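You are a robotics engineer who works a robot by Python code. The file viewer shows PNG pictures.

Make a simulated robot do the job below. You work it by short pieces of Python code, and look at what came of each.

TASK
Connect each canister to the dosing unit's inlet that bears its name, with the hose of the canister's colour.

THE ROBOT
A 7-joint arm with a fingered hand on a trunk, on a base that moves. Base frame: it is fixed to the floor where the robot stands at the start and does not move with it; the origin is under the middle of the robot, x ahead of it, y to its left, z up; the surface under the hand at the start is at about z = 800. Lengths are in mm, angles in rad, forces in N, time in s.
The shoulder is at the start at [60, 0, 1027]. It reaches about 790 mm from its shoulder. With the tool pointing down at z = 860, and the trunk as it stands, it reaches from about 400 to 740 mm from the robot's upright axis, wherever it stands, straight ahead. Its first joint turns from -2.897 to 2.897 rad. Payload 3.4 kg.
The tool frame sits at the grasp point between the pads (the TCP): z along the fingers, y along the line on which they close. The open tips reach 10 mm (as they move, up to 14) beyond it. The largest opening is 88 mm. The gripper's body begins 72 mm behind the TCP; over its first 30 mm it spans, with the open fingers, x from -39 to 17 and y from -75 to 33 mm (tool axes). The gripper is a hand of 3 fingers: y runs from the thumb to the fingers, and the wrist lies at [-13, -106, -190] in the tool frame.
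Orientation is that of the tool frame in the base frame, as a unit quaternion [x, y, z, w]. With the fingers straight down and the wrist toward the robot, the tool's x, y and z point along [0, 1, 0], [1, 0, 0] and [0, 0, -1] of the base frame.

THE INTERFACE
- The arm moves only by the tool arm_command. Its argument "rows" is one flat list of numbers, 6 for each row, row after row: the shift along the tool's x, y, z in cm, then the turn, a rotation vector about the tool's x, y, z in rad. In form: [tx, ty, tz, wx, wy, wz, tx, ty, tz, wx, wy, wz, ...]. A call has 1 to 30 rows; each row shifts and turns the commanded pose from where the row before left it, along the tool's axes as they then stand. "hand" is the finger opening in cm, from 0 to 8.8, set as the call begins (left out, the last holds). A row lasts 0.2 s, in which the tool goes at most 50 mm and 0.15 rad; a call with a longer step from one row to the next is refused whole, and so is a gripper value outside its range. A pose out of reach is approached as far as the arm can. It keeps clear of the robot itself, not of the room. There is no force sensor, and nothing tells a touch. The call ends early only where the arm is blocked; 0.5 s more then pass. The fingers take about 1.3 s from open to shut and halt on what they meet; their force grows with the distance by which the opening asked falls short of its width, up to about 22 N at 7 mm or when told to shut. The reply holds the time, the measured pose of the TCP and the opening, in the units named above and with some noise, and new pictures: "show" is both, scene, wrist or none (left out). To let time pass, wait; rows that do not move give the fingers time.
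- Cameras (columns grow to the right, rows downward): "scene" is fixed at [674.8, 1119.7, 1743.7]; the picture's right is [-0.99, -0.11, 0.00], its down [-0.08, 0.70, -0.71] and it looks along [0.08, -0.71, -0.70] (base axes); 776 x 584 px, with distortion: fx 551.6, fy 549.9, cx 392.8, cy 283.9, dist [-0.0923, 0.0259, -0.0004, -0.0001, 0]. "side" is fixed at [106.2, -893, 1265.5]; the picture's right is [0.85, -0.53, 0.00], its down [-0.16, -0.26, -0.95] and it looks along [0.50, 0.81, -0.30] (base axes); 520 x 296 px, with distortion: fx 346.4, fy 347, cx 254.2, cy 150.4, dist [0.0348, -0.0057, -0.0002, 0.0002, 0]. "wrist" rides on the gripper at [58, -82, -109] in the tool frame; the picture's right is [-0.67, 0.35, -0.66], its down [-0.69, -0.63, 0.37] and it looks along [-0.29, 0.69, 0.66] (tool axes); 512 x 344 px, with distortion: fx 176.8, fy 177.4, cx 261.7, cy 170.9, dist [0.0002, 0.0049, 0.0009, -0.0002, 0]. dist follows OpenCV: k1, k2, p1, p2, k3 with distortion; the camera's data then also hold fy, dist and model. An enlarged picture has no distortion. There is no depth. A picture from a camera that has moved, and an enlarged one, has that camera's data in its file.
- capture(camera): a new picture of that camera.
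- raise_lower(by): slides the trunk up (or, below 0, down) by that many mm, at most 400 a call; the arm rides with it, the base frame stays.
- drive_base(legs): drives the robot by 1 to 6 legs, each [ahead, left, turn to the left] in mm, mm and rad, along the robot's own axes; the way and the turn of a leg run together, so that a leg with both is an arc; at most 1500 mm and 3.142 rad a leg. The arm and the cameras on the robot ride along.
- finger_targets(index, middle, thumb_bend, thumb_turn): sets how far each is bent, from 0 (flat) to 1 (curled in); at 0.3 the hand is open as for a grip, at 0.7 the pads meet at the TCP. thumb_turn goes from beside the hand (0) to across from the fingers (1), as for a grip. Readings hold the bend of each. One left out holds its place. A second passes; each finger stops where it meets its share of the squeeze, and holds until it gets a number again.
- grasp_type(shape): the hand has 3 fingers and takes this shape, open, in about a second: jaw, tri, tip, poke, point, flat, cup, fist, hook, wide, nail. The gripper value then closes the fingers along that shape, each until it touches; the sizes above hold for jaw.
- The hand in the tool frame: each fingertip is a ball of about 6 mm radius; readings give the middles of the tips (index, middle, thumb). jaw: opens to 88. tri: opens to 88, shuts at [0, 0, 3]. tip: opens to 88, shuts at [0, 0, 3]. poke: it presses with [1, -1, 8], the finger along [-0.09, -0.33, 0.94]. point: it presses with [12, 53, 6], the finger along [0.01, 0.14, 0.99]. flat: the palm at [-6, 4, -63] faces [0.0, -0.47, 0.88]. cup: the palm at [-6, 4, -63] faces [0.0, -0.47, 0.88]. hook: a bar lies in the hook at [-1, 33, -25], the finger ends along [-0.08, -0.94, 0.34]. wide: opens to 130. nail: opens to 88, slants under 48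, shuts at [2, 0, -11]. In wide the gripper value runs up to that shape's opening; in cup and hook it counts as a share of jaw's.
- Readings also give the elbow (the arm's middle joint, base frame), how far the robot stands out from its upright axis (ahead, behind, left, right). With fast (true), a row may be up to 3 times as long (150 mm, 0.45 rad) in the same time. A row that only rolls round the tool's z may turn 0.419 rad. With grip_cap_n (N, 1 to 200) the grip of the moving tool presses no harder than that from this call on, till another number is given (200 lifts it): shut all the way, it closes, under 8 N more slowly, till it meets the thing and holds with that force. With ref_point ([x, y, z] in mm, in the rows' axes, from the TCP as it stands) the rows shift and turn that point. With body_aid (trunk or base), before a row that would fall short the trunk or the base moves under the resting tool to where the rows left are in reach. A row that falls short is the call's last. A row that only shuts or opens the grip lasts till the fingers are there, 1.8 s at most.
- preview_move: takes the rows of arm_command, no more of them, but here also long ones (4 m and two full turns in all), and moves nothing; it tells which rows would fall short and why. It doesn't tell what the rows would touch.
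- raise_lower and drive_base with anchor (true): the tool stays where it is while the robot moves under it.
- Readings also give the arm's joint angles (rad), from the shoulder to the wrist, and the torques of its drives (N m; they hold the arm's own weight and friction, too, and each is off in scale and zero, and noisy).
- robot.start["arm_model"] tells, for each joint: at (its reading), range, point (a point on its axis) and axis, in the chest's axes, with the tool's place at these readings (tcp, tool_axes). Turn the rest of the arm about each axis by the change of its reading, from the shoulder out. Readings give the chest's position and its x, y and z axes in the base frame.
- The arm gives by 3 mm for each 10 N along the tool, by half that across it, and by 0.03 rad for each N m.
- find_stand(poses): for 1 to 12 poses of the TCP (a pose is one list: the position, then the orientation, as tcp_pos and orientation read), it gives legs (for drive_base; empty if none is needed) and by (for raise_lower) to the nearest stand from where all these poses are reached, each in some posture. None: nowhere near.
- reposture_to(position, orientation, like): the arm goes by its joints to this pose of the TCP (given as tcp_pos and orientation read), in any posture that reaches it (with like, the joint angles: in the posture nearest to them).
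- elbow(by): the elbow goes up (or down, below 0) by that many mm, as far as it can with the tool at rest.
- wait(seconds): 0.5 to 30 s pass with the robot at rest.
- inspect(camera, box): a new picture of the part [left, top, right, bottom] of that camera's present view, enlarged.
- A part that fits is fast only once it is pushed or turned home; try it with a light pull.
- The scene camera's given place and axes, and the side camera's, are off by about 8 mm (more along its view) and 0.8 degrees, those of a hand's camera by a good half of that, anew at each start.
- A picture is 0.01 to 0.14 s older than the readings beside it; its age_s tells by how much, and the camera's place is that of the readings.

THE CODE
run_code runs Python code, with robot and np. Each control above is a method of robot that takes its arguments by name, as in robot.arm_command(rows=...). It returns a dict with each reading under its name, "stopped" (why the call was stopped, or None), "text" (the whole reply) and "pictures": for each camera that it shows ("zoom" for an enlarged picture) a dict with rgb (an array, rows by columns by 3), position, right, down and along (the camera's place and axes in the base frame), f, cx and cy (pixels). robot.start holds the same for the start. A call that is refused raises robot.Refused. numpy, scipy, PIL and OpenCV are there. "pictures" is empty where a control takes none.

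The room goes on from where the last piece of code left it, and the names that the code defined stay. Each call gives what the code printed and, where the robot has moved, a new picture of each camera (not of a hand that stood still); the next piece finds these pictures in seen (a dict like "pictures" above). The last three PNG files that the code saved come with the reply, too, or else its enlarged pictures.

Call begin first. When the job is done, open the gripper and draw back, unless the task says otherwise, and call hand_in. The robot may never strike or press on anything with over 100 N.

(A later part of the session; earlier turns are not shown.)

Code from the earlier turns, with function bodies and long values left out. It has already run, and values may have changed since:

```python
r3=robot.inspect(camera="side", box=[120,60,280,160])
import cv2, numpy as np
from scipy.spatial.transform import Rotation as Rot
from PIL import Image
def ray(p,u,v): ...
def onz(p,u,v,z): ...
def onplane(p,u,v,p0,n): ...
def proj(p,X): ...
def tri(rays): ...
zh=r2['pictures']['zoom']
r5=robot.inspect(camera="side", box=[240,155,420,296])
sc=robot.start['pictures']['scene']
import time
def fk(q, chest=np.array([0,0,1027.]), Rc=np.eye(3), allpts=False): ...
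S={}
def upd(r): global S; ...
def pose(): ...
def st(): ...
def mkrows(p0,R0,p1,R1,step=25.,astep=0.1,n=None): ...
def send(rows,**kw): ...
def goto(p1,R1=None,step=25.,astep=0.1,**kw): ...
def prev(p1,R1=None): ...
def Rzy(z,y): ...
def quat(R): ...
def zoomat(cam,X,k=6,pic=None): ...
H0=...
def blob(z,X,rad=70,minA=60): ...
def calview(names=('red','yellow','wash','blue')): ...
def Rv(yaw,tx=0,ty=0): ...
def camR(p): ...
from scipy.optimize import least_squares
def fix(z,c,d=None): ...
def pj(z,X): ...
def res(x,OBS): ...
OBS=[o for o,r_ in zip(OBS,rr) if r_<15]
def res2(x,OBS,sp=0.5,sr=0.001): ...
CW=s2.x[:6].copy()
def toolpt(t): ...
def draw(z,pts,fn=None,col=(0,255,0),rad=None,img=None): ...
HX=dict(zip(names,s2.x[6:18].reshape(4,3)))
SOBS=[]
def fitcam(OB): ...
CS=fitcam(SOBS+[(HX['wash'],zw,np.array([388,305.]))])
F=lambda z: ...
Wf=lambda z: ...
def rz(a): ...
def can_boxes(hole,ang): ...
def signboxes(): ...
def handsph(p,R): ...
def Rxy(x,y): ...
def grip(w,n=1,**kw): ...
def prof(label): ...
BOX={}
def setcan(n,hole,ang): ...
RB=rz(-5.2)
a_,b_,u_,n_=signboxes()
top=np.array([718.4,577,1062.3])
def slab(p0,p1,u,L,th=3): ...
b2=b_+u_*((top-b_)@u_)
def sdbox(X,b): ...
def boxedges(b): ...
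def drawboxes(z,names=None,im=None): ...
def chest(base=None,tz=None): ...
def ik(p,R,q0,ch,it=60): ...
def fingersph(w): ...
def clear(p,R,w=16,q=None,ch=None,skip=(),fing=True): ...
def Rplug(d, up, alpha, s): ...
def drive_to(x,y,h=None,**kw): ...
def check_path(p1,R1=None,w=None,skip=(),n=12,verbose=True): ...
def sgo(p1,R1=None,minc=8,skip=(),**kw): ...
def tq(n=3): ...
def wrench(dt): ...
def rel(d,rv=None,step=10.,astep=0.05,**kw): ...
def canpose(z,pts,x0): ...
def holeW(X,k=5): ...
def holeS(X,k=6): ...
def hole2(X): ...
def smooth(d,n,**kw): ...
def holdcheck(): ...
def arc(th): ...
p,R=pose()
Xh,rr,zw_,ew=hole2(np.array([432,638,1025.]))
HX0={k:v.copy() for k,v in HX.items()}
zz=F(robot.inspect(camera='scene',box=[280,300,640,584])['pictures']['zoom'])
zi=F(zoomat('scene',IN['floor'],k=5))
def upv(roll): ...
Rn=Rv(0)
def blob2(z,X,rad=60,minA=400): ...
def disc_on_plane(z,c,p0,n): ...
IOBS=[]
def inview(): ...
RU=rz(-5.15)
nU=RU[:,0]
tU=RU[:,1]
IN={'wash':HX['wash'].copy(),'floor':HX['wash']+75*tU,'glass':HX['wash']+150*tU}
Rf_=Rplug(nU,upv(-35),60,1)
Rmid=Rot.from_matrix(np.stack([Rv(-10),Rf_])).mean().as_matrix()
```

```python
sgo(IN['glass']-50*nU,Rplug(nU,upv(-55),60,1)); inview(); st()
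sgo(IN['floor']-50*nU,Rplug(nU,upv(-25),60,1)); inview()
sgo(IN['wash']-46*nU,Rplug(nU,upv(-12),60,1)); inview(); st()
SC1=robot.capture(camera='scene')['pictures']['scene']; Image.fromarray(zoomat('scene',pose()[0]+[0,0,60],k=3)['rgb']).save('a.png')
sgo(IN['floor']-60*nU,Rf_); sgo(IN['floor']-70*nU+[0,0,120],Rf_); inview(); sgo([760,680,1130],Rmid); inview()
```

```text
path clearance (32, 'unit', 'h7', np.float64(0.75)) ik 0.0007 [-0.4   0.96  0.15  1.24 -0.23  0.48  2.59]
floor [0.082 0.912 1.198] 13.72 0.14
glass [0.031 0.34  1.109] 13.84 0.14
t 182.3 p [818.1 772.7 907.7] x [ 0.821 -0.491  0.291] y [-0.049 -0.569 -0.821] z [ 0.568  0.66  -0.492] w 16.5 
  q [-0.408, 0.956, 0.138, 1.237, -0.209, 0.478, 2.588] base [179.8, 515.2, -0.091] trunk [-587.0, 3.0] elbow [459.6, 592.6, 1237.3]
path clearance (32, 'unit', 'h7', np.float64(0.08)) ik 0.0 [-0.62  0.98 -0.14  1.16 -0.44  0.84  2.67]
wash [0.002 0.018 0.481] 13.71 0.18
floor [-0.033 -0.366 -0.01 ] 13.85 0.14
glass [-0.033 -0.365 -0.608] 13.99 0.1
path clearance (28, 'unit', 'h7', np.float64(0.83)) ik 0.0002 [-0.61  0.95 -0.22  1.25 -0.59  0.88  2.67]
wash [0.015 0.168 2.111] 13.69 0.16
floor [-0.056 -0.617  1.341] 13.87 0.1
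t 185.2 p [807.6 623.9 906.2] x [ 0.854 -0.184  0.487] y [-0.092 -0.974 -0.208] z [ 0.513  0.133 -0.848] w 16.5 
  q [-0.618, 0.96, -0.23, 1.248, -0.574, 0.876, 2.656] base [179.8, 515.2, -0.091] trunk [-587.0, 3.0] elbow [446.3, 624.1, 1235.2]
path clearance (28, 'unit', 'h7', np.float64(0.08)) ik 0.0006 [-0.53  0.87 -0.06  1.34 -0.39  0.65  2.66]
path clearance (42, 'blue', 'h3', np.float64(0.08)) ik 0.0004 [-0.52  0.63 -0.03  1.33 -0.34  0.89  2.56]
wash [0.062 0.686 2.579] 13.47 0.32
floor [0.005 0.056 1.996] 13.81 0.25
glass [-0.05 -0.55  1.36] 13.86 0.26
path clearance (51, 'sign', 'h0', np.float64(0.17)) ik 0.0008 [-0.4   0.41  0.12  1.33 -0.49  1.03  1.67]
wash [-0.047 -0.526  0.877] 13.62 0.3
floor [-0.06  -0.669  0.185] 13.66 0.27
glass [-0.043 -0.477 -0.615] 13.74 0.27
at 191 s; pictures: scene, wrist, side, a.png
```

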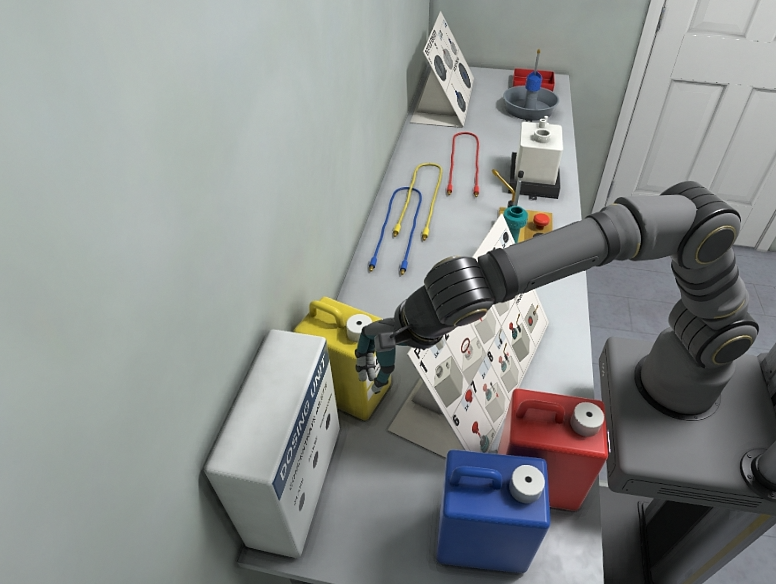

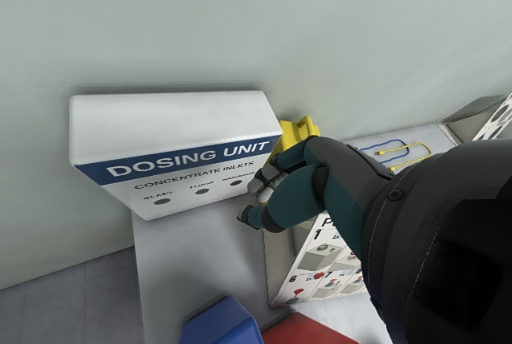

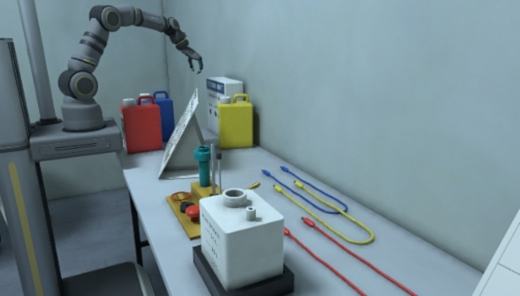

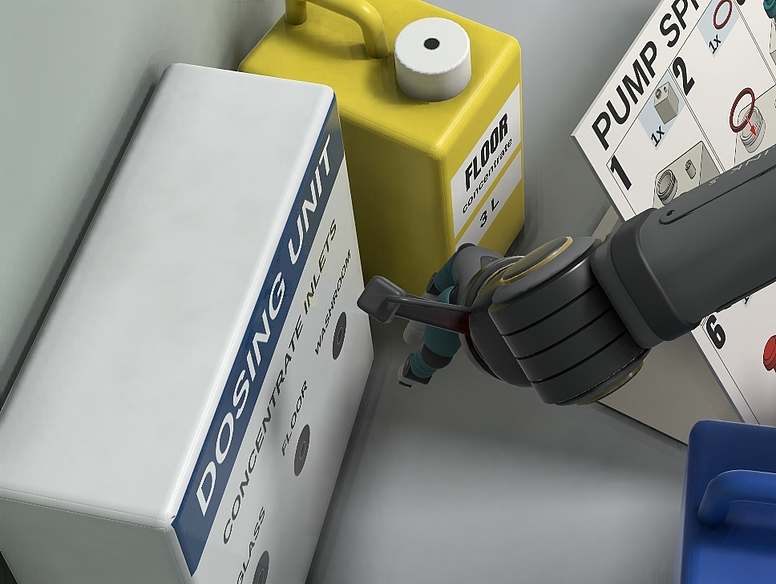

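```python
ALLW=[(('c',i),n if n!='red' else 'red0',z,np.array(e[0])) for i,n,z,e in OBS]+[(('i',t),n,z,uv) for n,z,uv,t in IOBS]
ALLS=[(n,o[1],o[2]) for n,o in zip(['red0','yellow','blue'],SOBS[:3])]+[o for o in SOBS[3:]]
vid=sorted(set(o[0] for o in ALLW),key=str)
def pts_of(x):
    a=x[0]; t=np.array([-np.sin(a),np.cos(a),0]); f=x[1:4]
    return {'floor':f,'wash':f-x[4]*t,'glass':f+x[4]*t,'red0':np.r_[x[5:7],x[11]],'yellow':np.r_[x[7:9],x[11]],'blue':np.r_[x[9:11],x[11]]}
def res3(x):
    cw=x[:6];cs=x[6:12];P=pts_of(x[12:24]);D=x[24:].reshape(-1,6);out=[]
    for v,n,z,uv in ALLW: out+=list((pj(fix(z,cw,D[vid.index(v)]),P[n])-uv)/0.7)
    for n,z,uv in ALLS: out+=list((pj(fix(z,cs),P[n])-uv)/0.5)
    return np.r_[out,cw[:3]/np.array([5,5,10]),cw[3:]/0.008,cs[:3]/np.array([8,8,14]),cs[3:]/0.014,(D[:,:3]/0.5).ravel(),(D[:,3:]/0.001).ravel()]
x0=np.r_[CW,CS,np.radians(-5.15),IN['floor'],75,HX0['red'][:2],HX['yellow'][:2],HX['blue'][:2],1025.3,np.zeros(6*len(vid))]
sc6=[1,1,1,.003,.003,.003]
s3=least_squares(res3,x0,x_scale=np.r_[sc6,sc6,.003,np.ones(11),np.tile(sc6,len(vid))],loss='soft_l1',f_scale=2)
cov=np.linalg.inv(s3.jac.T@s3.jac); sd=np.sqrt(np.diag(cov))
print(s3.cost*2,2*(len(ALLW)+len(ALLS))-24)
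print('CW',s3.x[:3],s3.x[3:6]*1000,sd[:3],sd[3:6]*1000);print('CS',s3.x[6:9],s3.x[9:12]*1000,sd[6:9],sd[9:12]*1000)
print(np.degrees(s3.x[12]),s3.x[13:24],sd[12:24]); D=s3.x[24:].reshape(-1,6); print(D.std(0)*[1,1,1,1e3,1e3,1e3])
print(s3.fun[2*len(ALLW):2*len(ALLW)+2*len(ALLS)]*0.5)
```

```text
73.68230153495543 100
CW [  5.028   0.936 -13.777] [-2.153 -4.116 -3.672] [0.438 0.423 0.507] [1.146 0.959 1.068]
CS [ 0.167 -0.323 -7.879] [ 7.04  -8.879  5.208] [1.893 1.496 1.013] [1.682 2.019 1.391]
-5.0619780064018824 [ 859.994  693.198  908.795   74.99   730.752  727.991  812.25   485.575  532.536  753.296 1026.148] [0.001 0.352 0.26  0.597 0.12  0.288 0.202 0.385 0.3   0.303 0.328 0.572]
[0.418 0.437 0.293 0.513 0.446 0.404]
[ 0.033  0.064  0.012 -0.039 -0.002 -0.033  0.119 -0.133 -0.249  0.386  0.079 -0.227]
at 191 s; pictures: none, as the robot has not moved
```

```python
CW=s3.x[:6].copy(); CS=s3.x[6:12].copy(); P_=pts_of(s3.x[12:24])
RU=rz(np.degrees(s3.x[12])); nU=RU[:,0]; tU=RU[:,1]
IN={n:P_[n] for n in('wash','floor','glass')}; HX['yellow']=P_['yellow']; HX['blue']=P_['blue']; HX['red'][2]=P_['blue'][2]
BOX['unit']=(IN['floor']*[1,1,0]+[0,0,937]+RU@[50,0,0],RU,np.array([50,130,137.]))
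sgo([700,560,1220],Rv(-5))
drive_to(145,0,-0.088); st()
PL={n:onz(F(zh),*a,808) for n,a in [('b1',(203,495)),('b2',(303,505)),('y1',(281,388)),('y2',(373,397)),('r1',(450,256)),('r2',(535,260))]}
print(PL)
wq=Wf(robot.capture(camera='wrist')['pictures']['wrist'])
Image.fromarray(cv2.resize(drawboxes(wq,['tray','tank','sign','signback','table']),None,fx=2,fy=2)).save('a.png')
zz=F(robot.inspect(camera='scene',box=[440,100,620,300])['pictures']['zoom']); Image.fromarray(drawboxes(zz,['tray','tank'])).save('b.png')
```

```text
path clearance (100, 'sign', 'f4', np.float64(0.17)) ik 0.0 [-0.07  0.04  0.14  1.52 -0.16  0.96  0.26]
base [149.7, 1.0, -0.087] tcp [666.5, 42.0, 1219.3]
t 196.3 p [ 666.5   42.  1219.3] x [0.088 0.996 0.003] y [ 0.996 -0.088 -0.   ] z [ 0.     0.003 -1.   ] w 16.5 
  q [-0.077, 0.035, 0.129, 1.525, -0.152, 0.951, 0.257] base [149.7, 1.0, -0.087] trunk [-586.0, 4.0] elbow [251.8, -0.8, 1374.9]
{'b1': array([851.272,  82.506, 808.   ]), 'b2': array([770.251,  86.432, 808.   ]), 'y1': array([803.427, -60.842, 808.   ]), 'y2': array([724.042, -56.272, 808.   ]), 'r1': array([ 666.456, -274.259,  808.   ]), 'r2': array([ 587.235, -275.286,  808.   ])}
at 196 s; pictures: scene, wrist, side, a.png, b.png
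```

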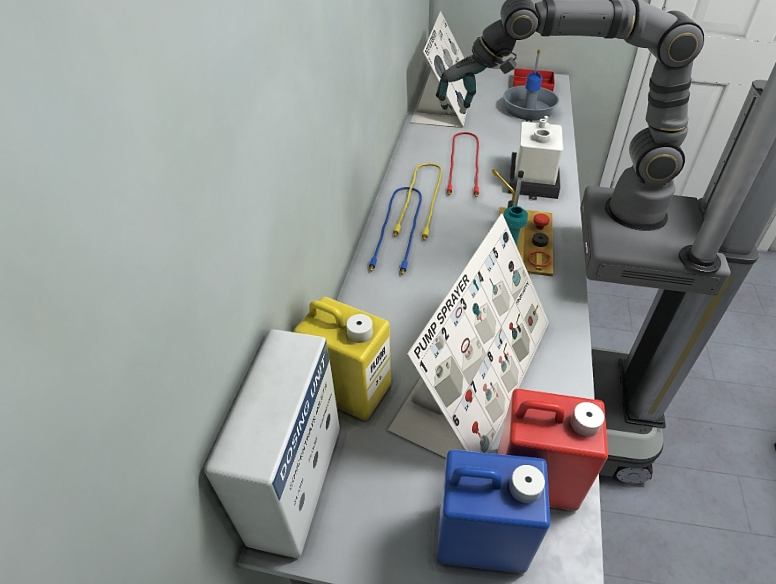

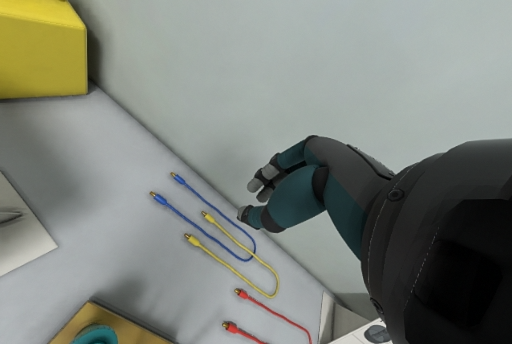

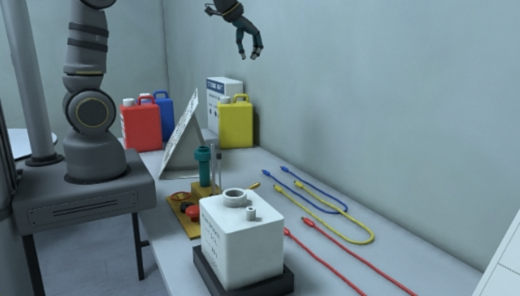

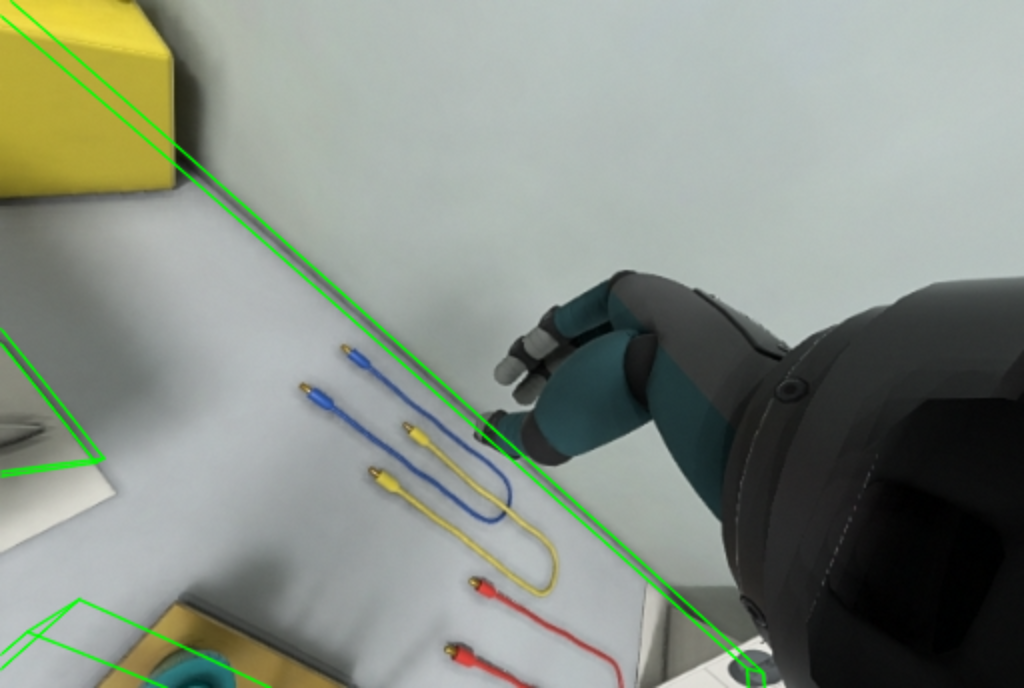

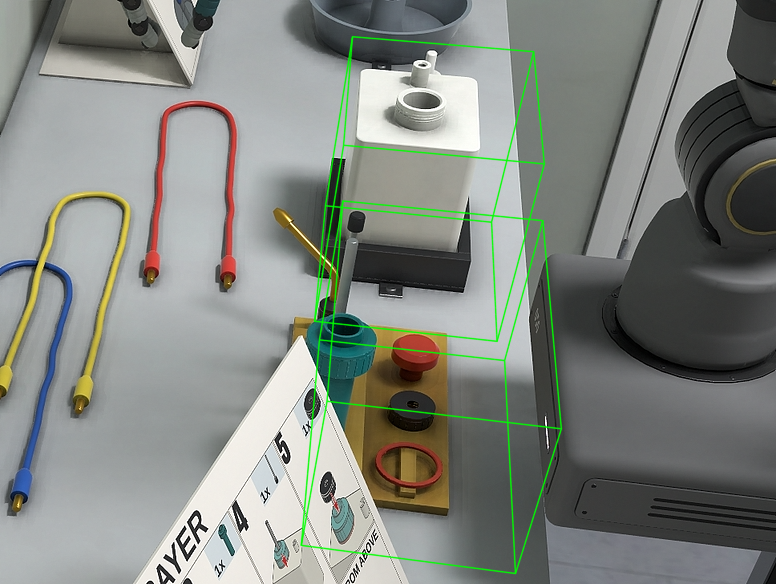

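```python
BOX['tray']=(np.array([470,-30,890.]),RB,np.array([90,145,90.]))
BOX['signback']=slab(np.array([754,558,800.]),b2+(top-b2)*0.75,u_,440)
dP=np.array([0.087,0.996,0])
Rp=Rplug(dP,[0,0,1],60,1)
grip(36)
sgo([760,-70,1050],Rp); 
Z1=zoomat('wrist',PL['y1'],pic=Wf(robot.capture(camera='wrist')['pictures']['wrist']))
sgo(PL['y1']+[-25,-20,75],Rp); st()
def zw(X,k=6): return Wf(zoomat('wrist',X,k=k,pic=Wf(robot.capture(camera='wrist')['pictures']['wrist'])))
def zs(X,k=6): return F(zoomat('scene',X,k=k,pic=F(sc)))
Z1=Wf(Z1); Z2=zw(PL['y1']+[0,5,0]); Z3=zs(PL['y1'])
Image.fromarray(cv2.resize(np.hstack([Z1['rgb'],Z2['rgb']]),None,fx=1.5,fy=1.5,interpolation=cv2.INTER_CUBIC)).save('a.png'); Image.fromarray(Z3['rgb']).save('b.png')
```

```text
path clearance (81, 'wall', 'f7', np.float64(1.0)) ik 0.0 [ 0.4   0.58  0.18  1.44  0.8   0.71 -0.61]
path clearance (62, 'wall', 'f7', np.float64(1.0)) ik 0.0009 [ 0.48  1.01  0.31  1.34  0.93  0.48 -0.97]
t 201.4 p [778.9 -79.8 881.4] x [0.072 0.863 0.5  ] y [ 0.996 -0.084  0.001] z [ 0.043  0.499 -0.866] w 35.5 
  q [0.483, 1.019, 0.312, 1.33, 0.908, 0.487, -0.956] base [149.8, 1.2, -0.087] trunk [-586.0, 4.0] elbow [415.4, -124.0, 1224.0]
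at 201 s; pictures: scene, wrist, side, a.png, b.png
```

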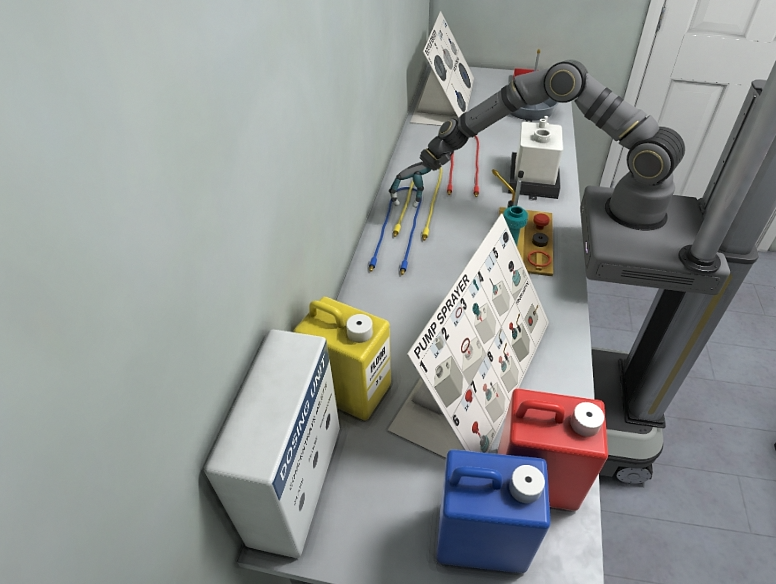

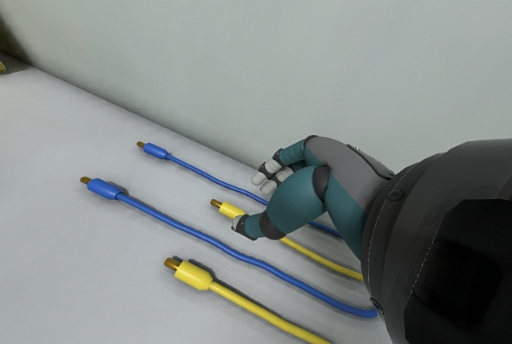

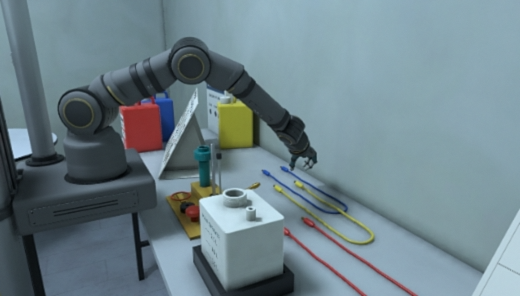

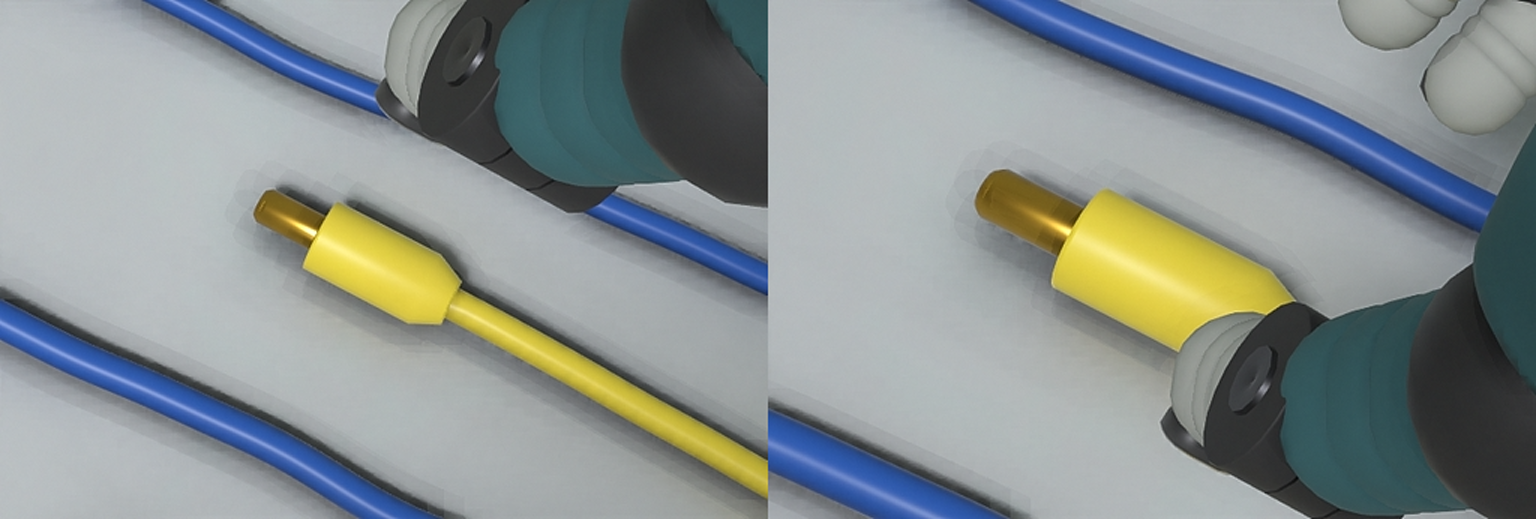

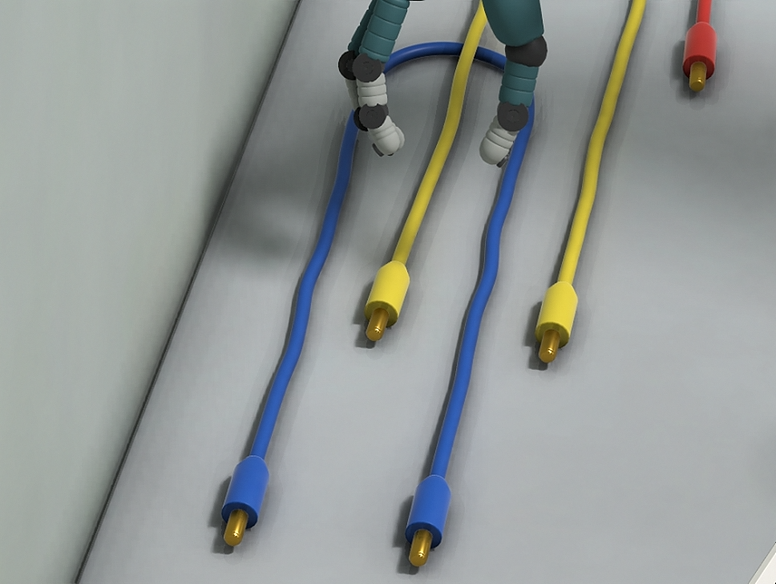

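```python
DIMS=np.array([16.,4.,8.,28.,8.,4.3])  # pin length, pin radius, body radius, cylinder length, cone length, cone end radius
def profile(D):
    Lp,rp,rb,Lb,Lc,rc=D
    return np.array([[Lp,-20],[Lp,rp-1.6],[Lp-1.6,rp],[0,rp],[0,rb],[-Lb,rb],[-Lb-Lc,rc],[-Lb-Lc,-20]])
def sd2(t,r,pr):
    P=np.stack([t,r],-1)[...,None,:]; A=pr[:-1];B=pr[1:];E=B-A
    h=np.clip(((P-A)*E).sum(-1)/(E*E).sum(-1),0,1); d=np.linalg.norm(P-A-h[...,None]*E,axis=-1).min(-1)
    ts=pr[1:-1,0][::-1]+np.arange(len(pr)-2)*1e-6; rs=pr[1:-1,1][::-1]
    ins=(t<pr[0,0])&(t>pr[-1,0])&(r<np.interp(t,ts,rs))
    return np.where(ins,-d,d)
def rayres(o,W,Fp,d,D):
    c=Fp-10*d; 
    wd=W@d; b=(Fp-o); den=np.maximum(1-wd**2,1e-3)
    s0=((W@b)-wd*(d@b))/den; s0=np.clip(s0,W@(c-o)-35,W@(c-o)+35)
    s=s0[:,None]+np.linspace(-1,1,41)[None,:]*np.minimum(10/np.sqrt(den),30)[:,None]
    X=o+s[...,None]*W[:,None,:]-Fp; t=X@d; r=np.linalg.norm(X-t[...,None]*d,axis=-1)
    v=sd2(t,r,profile(D)); i=v.argmin(1); k=np.arange(len(W))
    ds=(s[:,1]-s[:,0]); s=s[k,i][:,None]+np.linspace(-1,1,11)[None,:]*ds[:,None]
    X=o+s[...,None]*W[:,None,:]-Fp; t=X@d; r=np.linalg.norm(X-t[...,None]*d,axis=-1)
    v=sd2(t,r,profile(D)); i=v.argmin(1)
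    return v[k,i],t[k,i]
def plugmask(z,col,up=2):
    im=cv2.resize(z['rgb'],None,fx=up,fy=up,interpolation=cv2.INTER_CUBIC).astype(np.float32); im=cv2.GaussianBlur(im,(0,0),0.8*up)
    r,g,b=im[...,0],im[...,1],im[...,2]
    m=((r+g)/2-b>0.30*(r+g)/2+6)&(r>0.85*g)&(g>0.5*r)
    if col=='blue': m|=(b-r>0.32*b+6)&(b-g>0.2*b)
    if col=='red': m|=(r-(g+b)/2>0.30*r+6)
    m=cv2.morphologyEx(m.astype(np.uint8),cv2.MORPH_CLOSE,np.ones((5,5),np.uint8))
    return m
def plugrays(z,col,Fp,d,gate,up=2,nmax=160):
    m=plugmask(z,col,up); cs,_=cv2.findContours(m,cv2.RETR_EXTERNAL,cv2.CHAIN_APPROX_NONE)
    cs=[c for c in cs if len(c)>60]
    if not cs: return None
    P=(np.vstack(cs)[:,0,:]+0.5)/up-0.5; H,W_=z['rgb'].shape[:2]
    P=P[(P[:,0]>2)&(P[:,1]>2)&(P[:,0]<W_-3)&(P[:,1]<H-3)][::4]
    W=((P[:,0]-z['cx'])/z['f'])[:,None]*z['right']+((P[:,1]-z['cy'])/z['f'])[:,None]*z['down']+z['along']; W/=np.linalg.norm(W,axis=1)[:,None]
    v,t=rayres(z['position'],W,Fp,d,DIMS); k=np.where((np.abs(v)<gate)&(t>-DIMS[3]-DIMS[4]+1.0))[0]
    k=k[::max(1,len(k)//nmax)]
    return z['position'],W[k],P[k]
def dvec(d0,a,b):
    e1=np.cross(d0,[0.3,0.2,0.93] if abs(d0[2])<0.8 else [1,0,0]);e1/=np.linalg.norm(e1);e2=np.cross(d0,e1)
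    d=d0+a*e1+b*e2; return d/np.linalg.norm(d)
def fitplug(Z,col,Fp,d,prior=None,dims=False,gates=(9,3,1.2),wts=None):
    Fp=np.array(Fp,float);d=np.array(d,float)/np.linalg.norm(d);D=DIMS.copy()
    for gate in gates:
        RS=[(plugrays(z,col,Fp,d,gate),1 if wts is None else wts[i]) for i,z in enumerate(Z)]; RS=[r for r in RS if r[0] is not None and len(r[0][1])>5]
        def f(x):
            F_=Fp+x[:3];d_=dvec(d,*x[3:5]);D_=D+x[5:] if dims else D
            out=[rayres(o,W,F_,d_,D_)[0]*w for (o,W,P),w in RS]
            return np.concatenate(out+([np.array(prior(F_,d_),float)] if prior else []))
        n=11 if dims else 5
        s=least_squares(f,np.zeros(n),loss='cauchy',f_scale=max(0.25,gate/6),x_scale=np.r_[1,1,1,.03,.03,np.ones(n-5)],diff_step=None,max_nfev=25,jac=lambda x:np.stack([(f(x+h)-f(x-h))/(2*h.sum()) for h in np.diag(np.r_[.1,.1,.1,.003,.003,.1*np.ones(n-5)])],1))
        Fp=Fp+s.x[:3];d=dvec(d,*s.x[3:5])
        if dims: D=D+s.x[5:]
    info=dict(n=[len(r[0][1]) for r in RS],med=round(float(np.median(np.abs(s.fun))),3))
    return (Fp,d,info,D) if dims else (Fp,d,info)
def drawplug(z,Fp,d,im=None,col=(0,255,0),scale=1):
    im=cv2.resize(z['rgb'],None,fx=scale,fy=scale,interpolation=cv2.INTER_CUBIC) if im is None else im
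    v=np.cross(d,Fp-z['position']);v/=np.linalg.norm(v);w=np.cross(d,v);pr=profile(DIMS)[1:-1]
    tf=lambda X:np.int32(((proj(z,X)+0.5)*scale-0.5)*16)
    for sg in(1,-1): cv2.polylines(im,[tf([Fp+t*d+sg*r*v for t,r in pr])],False,col,1,cv2.LINE_AA,4)
    a=np.linspace(0,2*np.pi,30)
    for t,r in (pr[0],pr[3]): cv2.polylines(im,[tf(Fp+t*d+r*(np.outer(np.cos(a),v)+np.outer(np.sin(a),w)))],True,col,1,cv2.LINE_AA,4)
    return im
t_=time.time()
Fp,d,info=fitplug([Z1,Z2],'yellow',PL['y1']+18*dP,dP,prior=lambda F_,d_:[(F_[2]-808.5)*0.3,d_[2]*10])
print(Fp,d,info,time.time()-t_)
Fp,d,info,D=fitplug([Z1,Z2],'yellow',Fp,d,dims=True,gates=(3,2),prior=lambda F_,d_:[(F_[2]-808.8)*1,d_[2]*10]); print(Fp,d,info,D)
Image.fromarray(np.hstack([drawplug(z,Fp,d,scale=1.5) for z in (Z1,Z2)])).save('a.png'); Image.fromarray(drawplug(Z3,Fp,d)).save('b.png')
```

```text
[805.738 -44.161 802.2  ] [0.097 0.995 0.017] {'n': [147, 197], 'med': 0.102} 4.444960117340088
[805.643 -44.218 802.415] [0.1   0.995 0.01 ] {'n': [147, 201], 'med': 0.045} [16.18   3.663  7.935 27.709  7.181  4.92 ]
at 201 s; pictures: a.png, b.png
```

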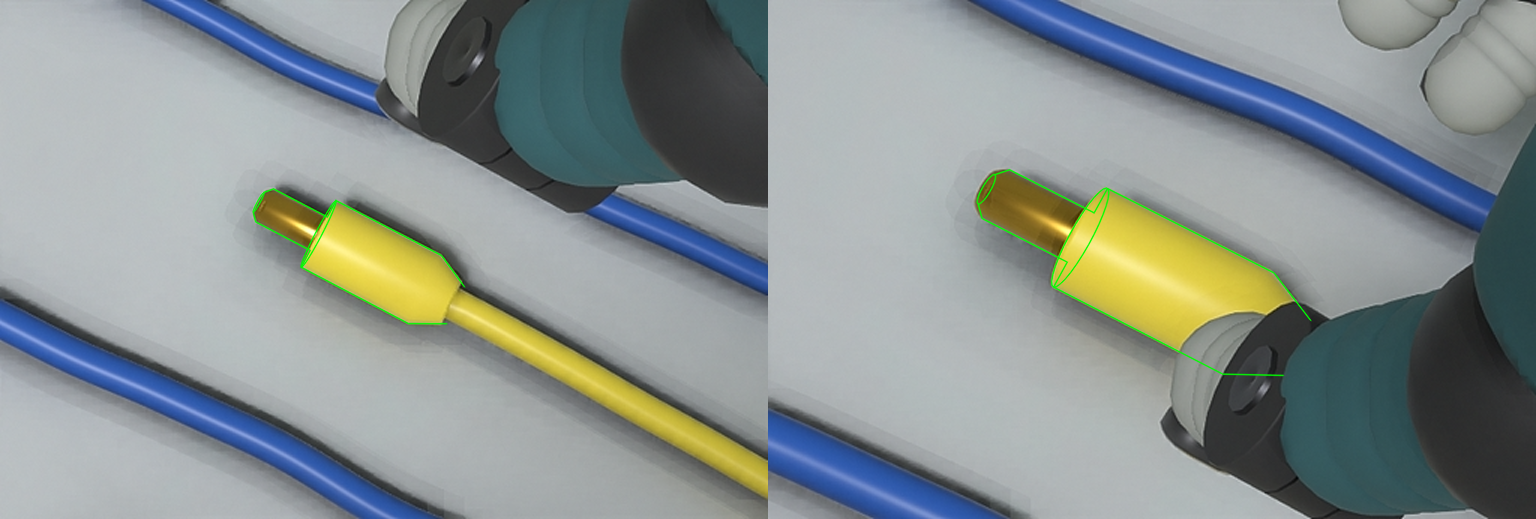

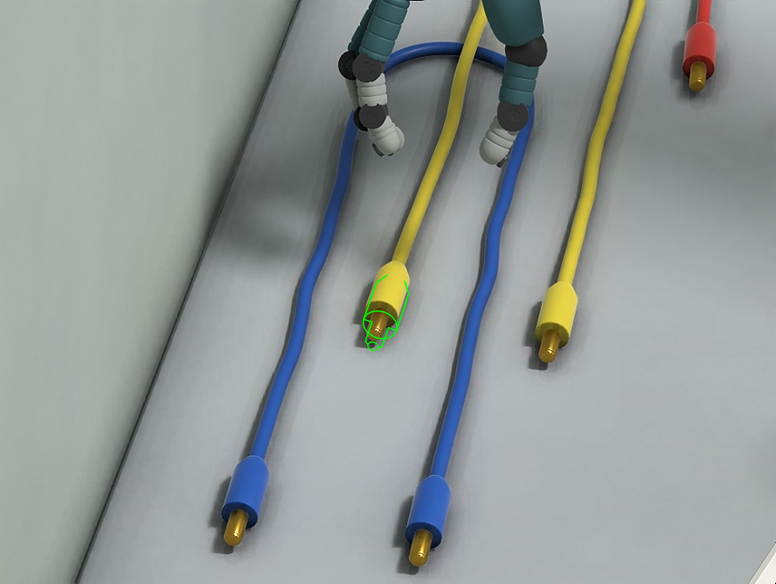

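```python
def fitplug(Z,col,Fp,d,prior=None,dims=False,gates=(9,3,1.2),wts=None):
    Fp=np.array(Fp,float);d=np.array(d,float)/np.linalg.norm(d);D=DIMS.copy()
    for gate in gates:
        RS=[(plugrays(z,col,Fp,d,gate),1 if wts is None else wts[i]) for i,z in enumerate(Z)]; RS=[r for r in RS if r[0] is not None and len(r[0][1])>5]
        fs=max(0.3,gate/5)
        def f(x):
            F_=Fp+x[:3];d_=dvec(d,*x[3:5]);D_=D+x[5:] if dims else D; out=[]
            for (o,W,P),w in RS:
                v=rayres(o,W,F_,d_,D_)[0]; out.append(np.sign(v)*fs*np.sqrt(np.log1p((v/fs)**2))*w)
            return np.concatenate(out+([np.array(prior(F_,d_),float)] if prior else []))
        n=11 if dims else 5
        s=least_squares(f,np.zeros(n),x_scale=np.r_[1,1,1,.03,.03,np.ones(n-5)],max_nfev=15,ftol=1e-4,jac=lambda x:np.stack([(f(x+h)-f(x-h))/(2*h.sum()) for h in np.diag(np.r_[.1,.1,.1,.003,.003,.1*np.ones(n-5)])],1))
        Fp=Fp+s.x[:3];d=dvec(d,*s.x[3:5])
        if dims: D=D+s.x[5:]
    info=dict(n=[len(r[0][1]) for r in RS],med=[round(float(np.median(np.abs(rayres(o,W,Fp,d,D)[0]))),2) for (o,W,P),w in RS])
    return (Fp,d,info,D) if dims else (Fp,d,info)
ZZ=[Z1,Z2]
for p_,R_ in [([740,-20,900],Rv(-5)),([745,-110,880],Rplug(dP,[0,0,1],50,1)),([800,20,880],Rv(-25))]:
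    try:
        sgo(p_,R_); ZZ.append(zw(PL['y1']+[0,5,0]))
    except RuntimeError as e: print(e)
Fp,d,info,D=fitplug(ZZ,'yellow',[804,-44,808],dP,dims=True,gates=(6,2,1)); print(Fp,d,info,D)
Image.fromarray(np.hstack([drawplug(z,Fp,d,scale=1) for z in ZZ[2:]])).save('a.png'); Image.fromarray(drawplug(Z3,Fp,d)).save('b.png')
```

```text
path clearance (65, 'wall', 'f7', np.float64(0.08)) ik 0.0001 [-0.22  0.69 -0.23  1.73  0.75  0.12 -0.62]
path clearance (50, 'tray', 'fore0.9', np.float64(0.92)) ik 0.0001 [ 0.73  1.08  0.47  1.38  0.88  0.6  -1.03]
path clearance (50, 'tray', 'fore0.9', np.float64(0.08)) ik 0.0004 [-0.72  1.13 -0.83  1.32  0.72  0.42  0.23]
[804.766 -44.619 804.328] [ 0.116  0.993 -0.031] {'n': [148, 196, 126, 193], 'med': [0.18, 0.21, 0.42, 0.23]} [16.303  3.683  7.855 26.56   7.959  4.752]
at 208 s; pictures: scene, wrist, side, a.png, b.png
```

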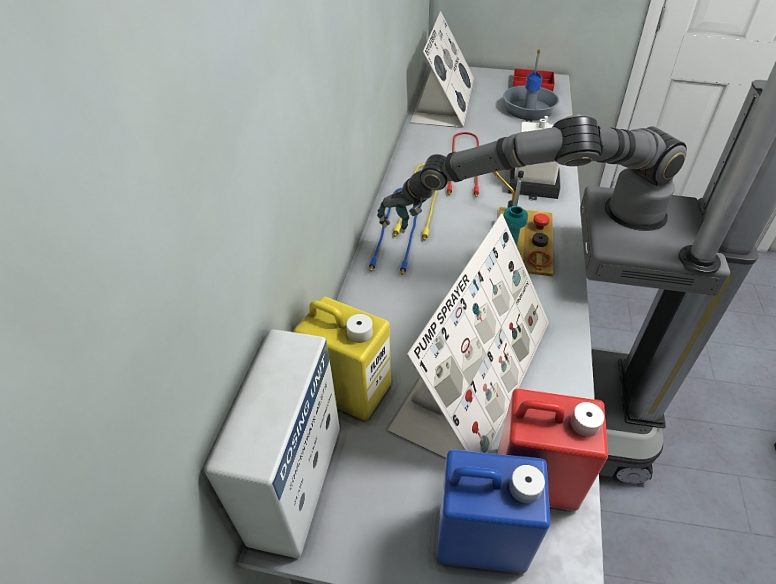

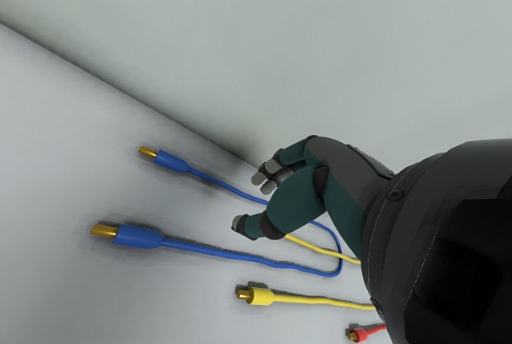

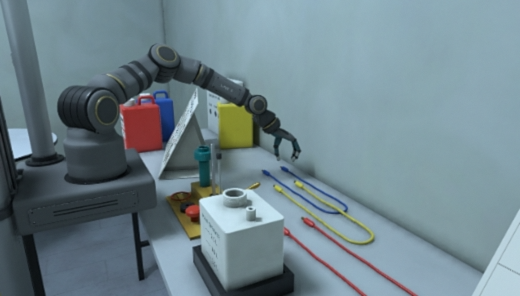

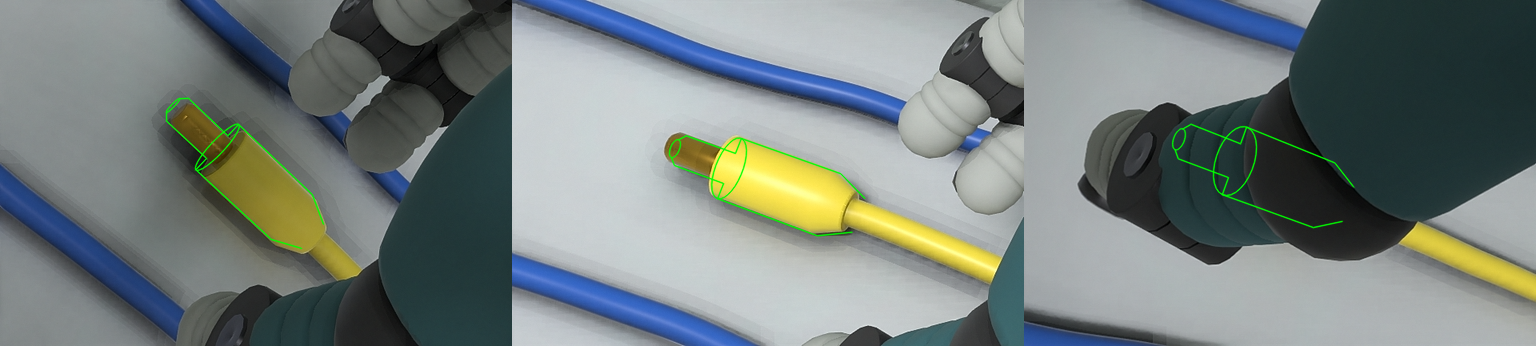

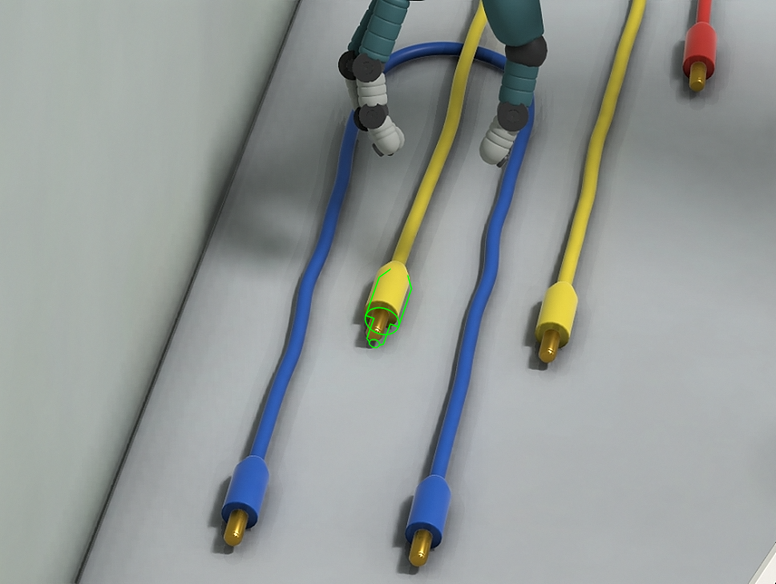

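```python
DIMS=np.array([15.8,3.6,7.7,27,7,4.7])
per=[]
for z in ZZ[:4]+[Z3]:
    F1,d1,i1=fitplug([z],'yellow',[804,-44,808.5],dP,prior=lambda F_,d_:[(F_[2]-808.5)*20,d_[2]*300]); print(F1,d1,i1); per.append(ray(z,*proj(z,F1)[0]))
print(tri(per[:4]),tri(per))
for z in ZZ[:4]:
    F1,d1,i1,D=fitplug([z],'yellow',[804,-44,808.5],dP,dims=True,prior=lambda F_,d_:[(F_[2]-808.5)*20,d_[2]*300],gates=(4,1.5)); print(F1,i1,D)
```

```text
[803.428 -45.088 808.501] [ 0.104  0.995 -0.   ] {'n': [142], 'med': [0.11]}
[802.252 -45.242 808.5  ] [0.105 0.994 0.   ] {'n': [199], 'med': [0.04]}
[801.255 -45.351 808.501] [ 0.106  0.994 -0.   ] {'n': [164], 'med': [0.09]}
[802.072 -45.211 808.501] [0.103 0.995 0.   ] {'n': [195], 'med': [0.06]}
[805.251 -44.297 808.5  ] [ 0.11   0.994 -0.   ] {'n': [81], 'med': [0.18]}
(array([802.568, -45.238, 808.017]), [0.9897308364890082, 0.07291405445996357, 0.9449704218665445, 0.27736057570134165]) (array([803.621, -45.217, 807.071]), [0.3678568423896952, 0.5527162046255024, 1.4741322517091882, 0.7919324792780603, 1.7967185549019447])
[803.442 -44.977 808.5  ] {'n': [142], 'med': [0.05]} [15.685  3.627  7.826 27.073  5.884  5.414]
[802.248 -45.281 808.5  ] {'n': [199], 'med': [0.03]} [15.871  3.558  7.687 26.665  4.504  5.843]
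[801.246 -45.487 808.5  ] {'n': [164], 'med': [0.06]} [15.944  3.751  7.79  26.597  5.842  5.33 ]
[802.068 -45.312 808.5  ] {'n': [196], 'med': [0.04]} [16.091  3.497  7.753 26.584  6.093  5.399]
at 208 s; pictures: none, as the robot has not moved
```

```python
DIMS=np.array([15.9,3.6,7.75,26.7,6,5.3]); ZT=808.3
def pickpose(Fp,d,alpha=58,s=1,psi=12,back=17,eoff=4.2):
    d=np.array([d[0],d[1],0.]);d/=np.linalg.norm(d)
    y=Rplug(d,[0,0,1],alpha,s)[:,1]; up=np.array([0,0,1.])*np.cos(np.radians(psi))-y*np.sin(np.radians(psi))
    return np.array(Fp)-back*d+eoff*up, Rplug(d,up,alpha,s)
FY=np.array([802.3,-45.2,ZT]); dY=np.array([0.105,0.994,0])
pp,Rp=pickpose(FY,dY); print(pp)
grip(29)
sgo(pp+[-20,0,90],Rp); sgo(pp+[0,0,22],Rp); st()
z=zw(FY-8*dY,k=5); F1,d1,i1=fitplug([z],'yellow',FY,dY,prior=lambda F_,d_:[(F_[2]-ZT)*20,d_[2]*300]); print(F1,d1,i1)
F2,d2,i2=fitplug([z],'yellow',FY,dY,prior=lambda F_,d_:[d_[2]*300]); print('free z',F2,d2,i2)
p,R=pose(); print([p+R@np.array(t) for t in S['fingertips']])
Image.fromarray(drawplug(z,F1,d1,scale=1.5)).save('a.png'); Image.fromarray(zs(FY)['rgb']).save('b.png')
```

```text
[799.646 -62.014 812.408]
path clearance (46, 'tray', 'fore0.9', np.float64(1.0)) ik 0.0006 [ 0.94  1.22  0.96  1.54  0.35  0.12 -0.9 ]
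path clearance (-1, 'tray', 'fore0.6', np.float64(1.0)) ik 0.0005 [ 0.84  1.46  0.94  1.32  0.29  0.13 -0.97]
Traceback (most recent call last):
  File "code43", line 10, in <module>
    sgo(pp+[-20,0,90],Rp); sgo(pp+[0,0,22],Rp); st()
                           ~~~^^^^^^^^^^^^^^^^
  File "code22", line 17, in sgo
    if c<minc or not t.startswith('every'): raise RuntimeError('unsafe/unreachable: %s %s'%(c,t))
                                            ^^^^^^^^^^^^^^^^^^^^^^^^^^^^^^^^^^^^^^^^^^^^^^^^^^^^^
RuntimeError: unsafe/unreachable: -1 every row is in reach
fingertips at the last pose, as now bent (base frame): [[820.0, -56.0, 837.0], [821.0, -68.0, 830.0], [779.0, -57.0, 826.0]]
at 213 s; pictures: scene, wrist, side
```

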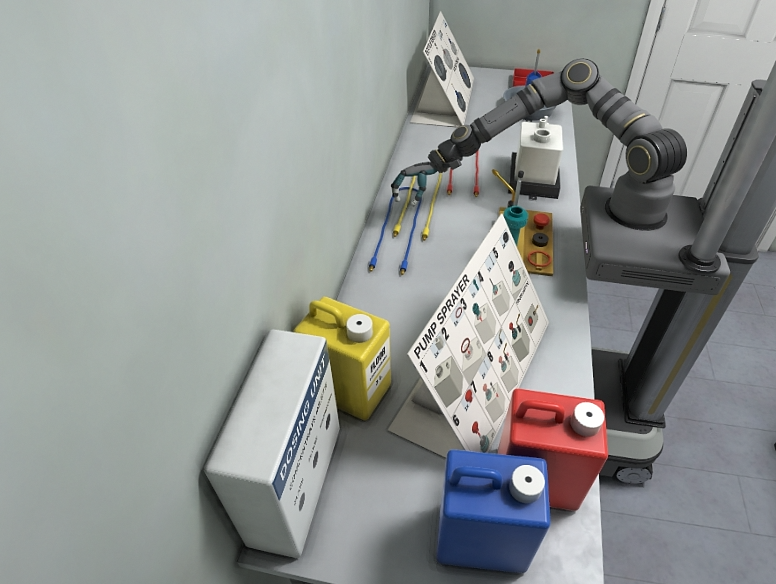

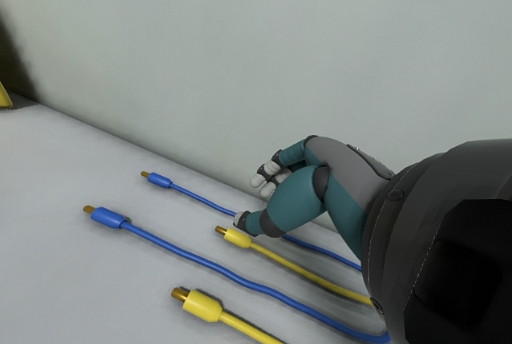

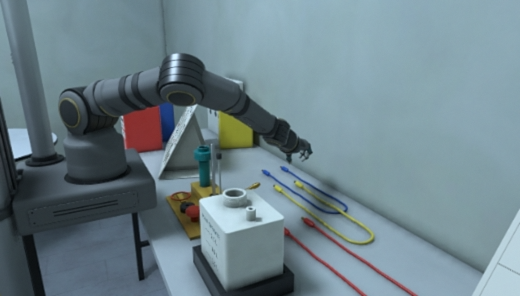

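```python
st()
sd_=robot.start['pictures']['side']
# side camera correction from known points
OBs=[(HX['blue'],zs_side,np.array(uv)) for zs_side,uv in []]
zS=r3['pictures']['zoom']; z5=r5['pictures']['zoom']
OBs=[(HX['blue'],zS,np.array([97,100.])),(P_['red0'],zS,np.array([222,94.])),(HX['yellow'],zS,np.array([333,108.])),(np.array([718.4,577,1062.3]),zS,np.array([250,82.])),(FY+15.9*dY,z5,np.array([186,57.]))]
CD=fitcam(OBs); G=lambda z: fix(z,CD)
za=F(robot.inspect(camera='scene',box=[470,100,590,290])['pictures']['zoom']); zb=G(robot.inspect(camera='side',box=[150,130,330,296])['pictures']['zoom'])
print(za['f'],zb['f'])
```

```text
t 212.6 p [779.4 -63.5 904.2] x [-0.014  0.858  0.513] y [ 0.974 -0.106  0.202] z [ 0.228  0.502 -0.834] w 29.6 
  q [0.929, 1.203, 0.946, 1.546, 0.351, 0.119, -0.878] base [149.8, 1.2, -0.087] trunk [-586.0, 4.0] elbow [363.7, -202.6, 1189.0]
[ 2.014 -3.621 12.171] [ 1.067 -0.471 -2.597] [-1.193  0.668  0.129 -1.265  1.508  1.491  0.127 -0.161 -0.543 -0.786  0.242 -0.435  0.609  0.064 -0.028 -0.156]
1654.2 620.4
at 213 s; pictures: 464_zoom.png, 465_zoom.png
```

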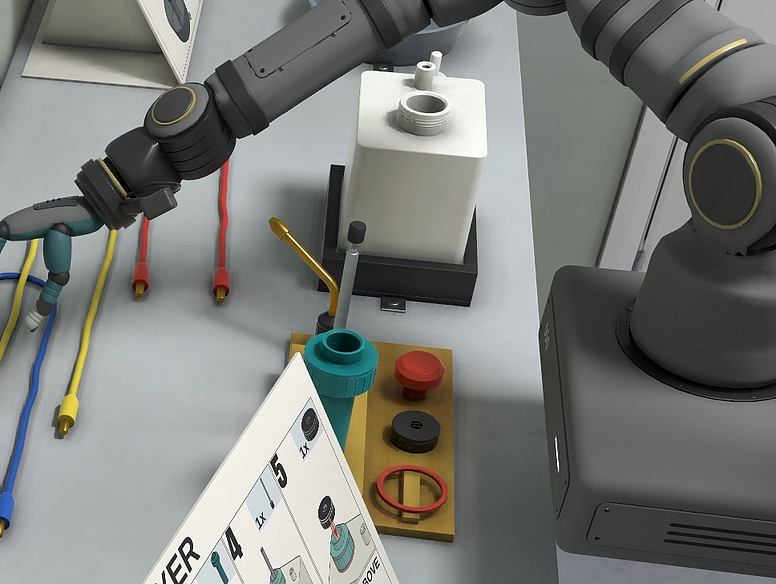

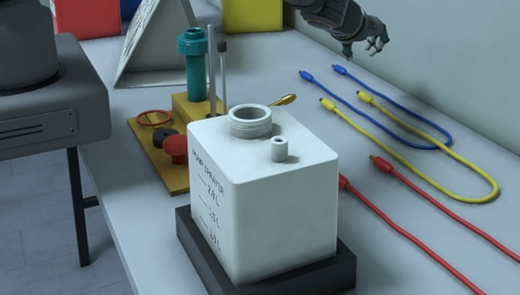

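```python
for n,a,b in [('pump',(342,341),(193,32)),('rod',(352,252),(211,25)),('black',(357,225),(222,43)),('nozzle',(272,219),(296,96)),('tank neck',(425,103),(250,112)),('tank c1',(487,157),(188,122)),('tank c2',(361,72),(339,158)),('tank c3',(485,80),(233,182))]:
    print(n,tri([ray(za,*a),ray(zb,*b)]))
print('tray',[onz(za,*a,812) for a in [(453,345),(454,535),(291,333)]])
upd(robot.elbow(by=60)); st()
```

```text
pump (array([504.101,  31.195, 961.377]), [2.080772569664616, 2.080772569664595])
rod (array([498.575, -48.192, 993.918]), [0.1427743558560795, 0.1427743558559478])
black (array([ 489.096, -106.176,  983.027]), [0.8092760258132795, 0.8092760258133024])
nozzle (array([ 551.755, -207.408,  922.166]), [0.036860810088925944, 0.036860810088695545])
tank neck (array([ 412.981, -330.23 ,  978.93 ]), [0.857114114238062, 0.8571141142381107])
tank c1 (array([ 359.528, -275.806,  957.34 ]), [1.2295170945037486, 1.229517094503662])
tank c2 (array([ 462.209, -430.622,  955.488]), [1.7458140876992627, 1.7458140876991743])
tank c3 (array([ 344.285, -420.888,  958.646]), [0.25608010830137795, 0.2560801083013162])
tray [array([ 370.67, -181.47,  812.  ]), array([395.528,  84.949, 812.   ]), array([ 521.538, -185.906,  812.   ])]
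t 214.5 p [779.6 -61.6 903.6] x [-0.019  0.856  0.516] y [ 0.973 -0.103  0.207] z [ 0.231  0.506 -0.831] w 29.6 
  q [0.511, 0.93, 0.328, 1.548, 1.602, 0.471, -1.679] base [149.8, 1.2, -0.087] trunk [-586.0, 4.0] elbow [403.9, -122.9, 1242.8]
at 214 s; pictures: scene, wrist, side
```

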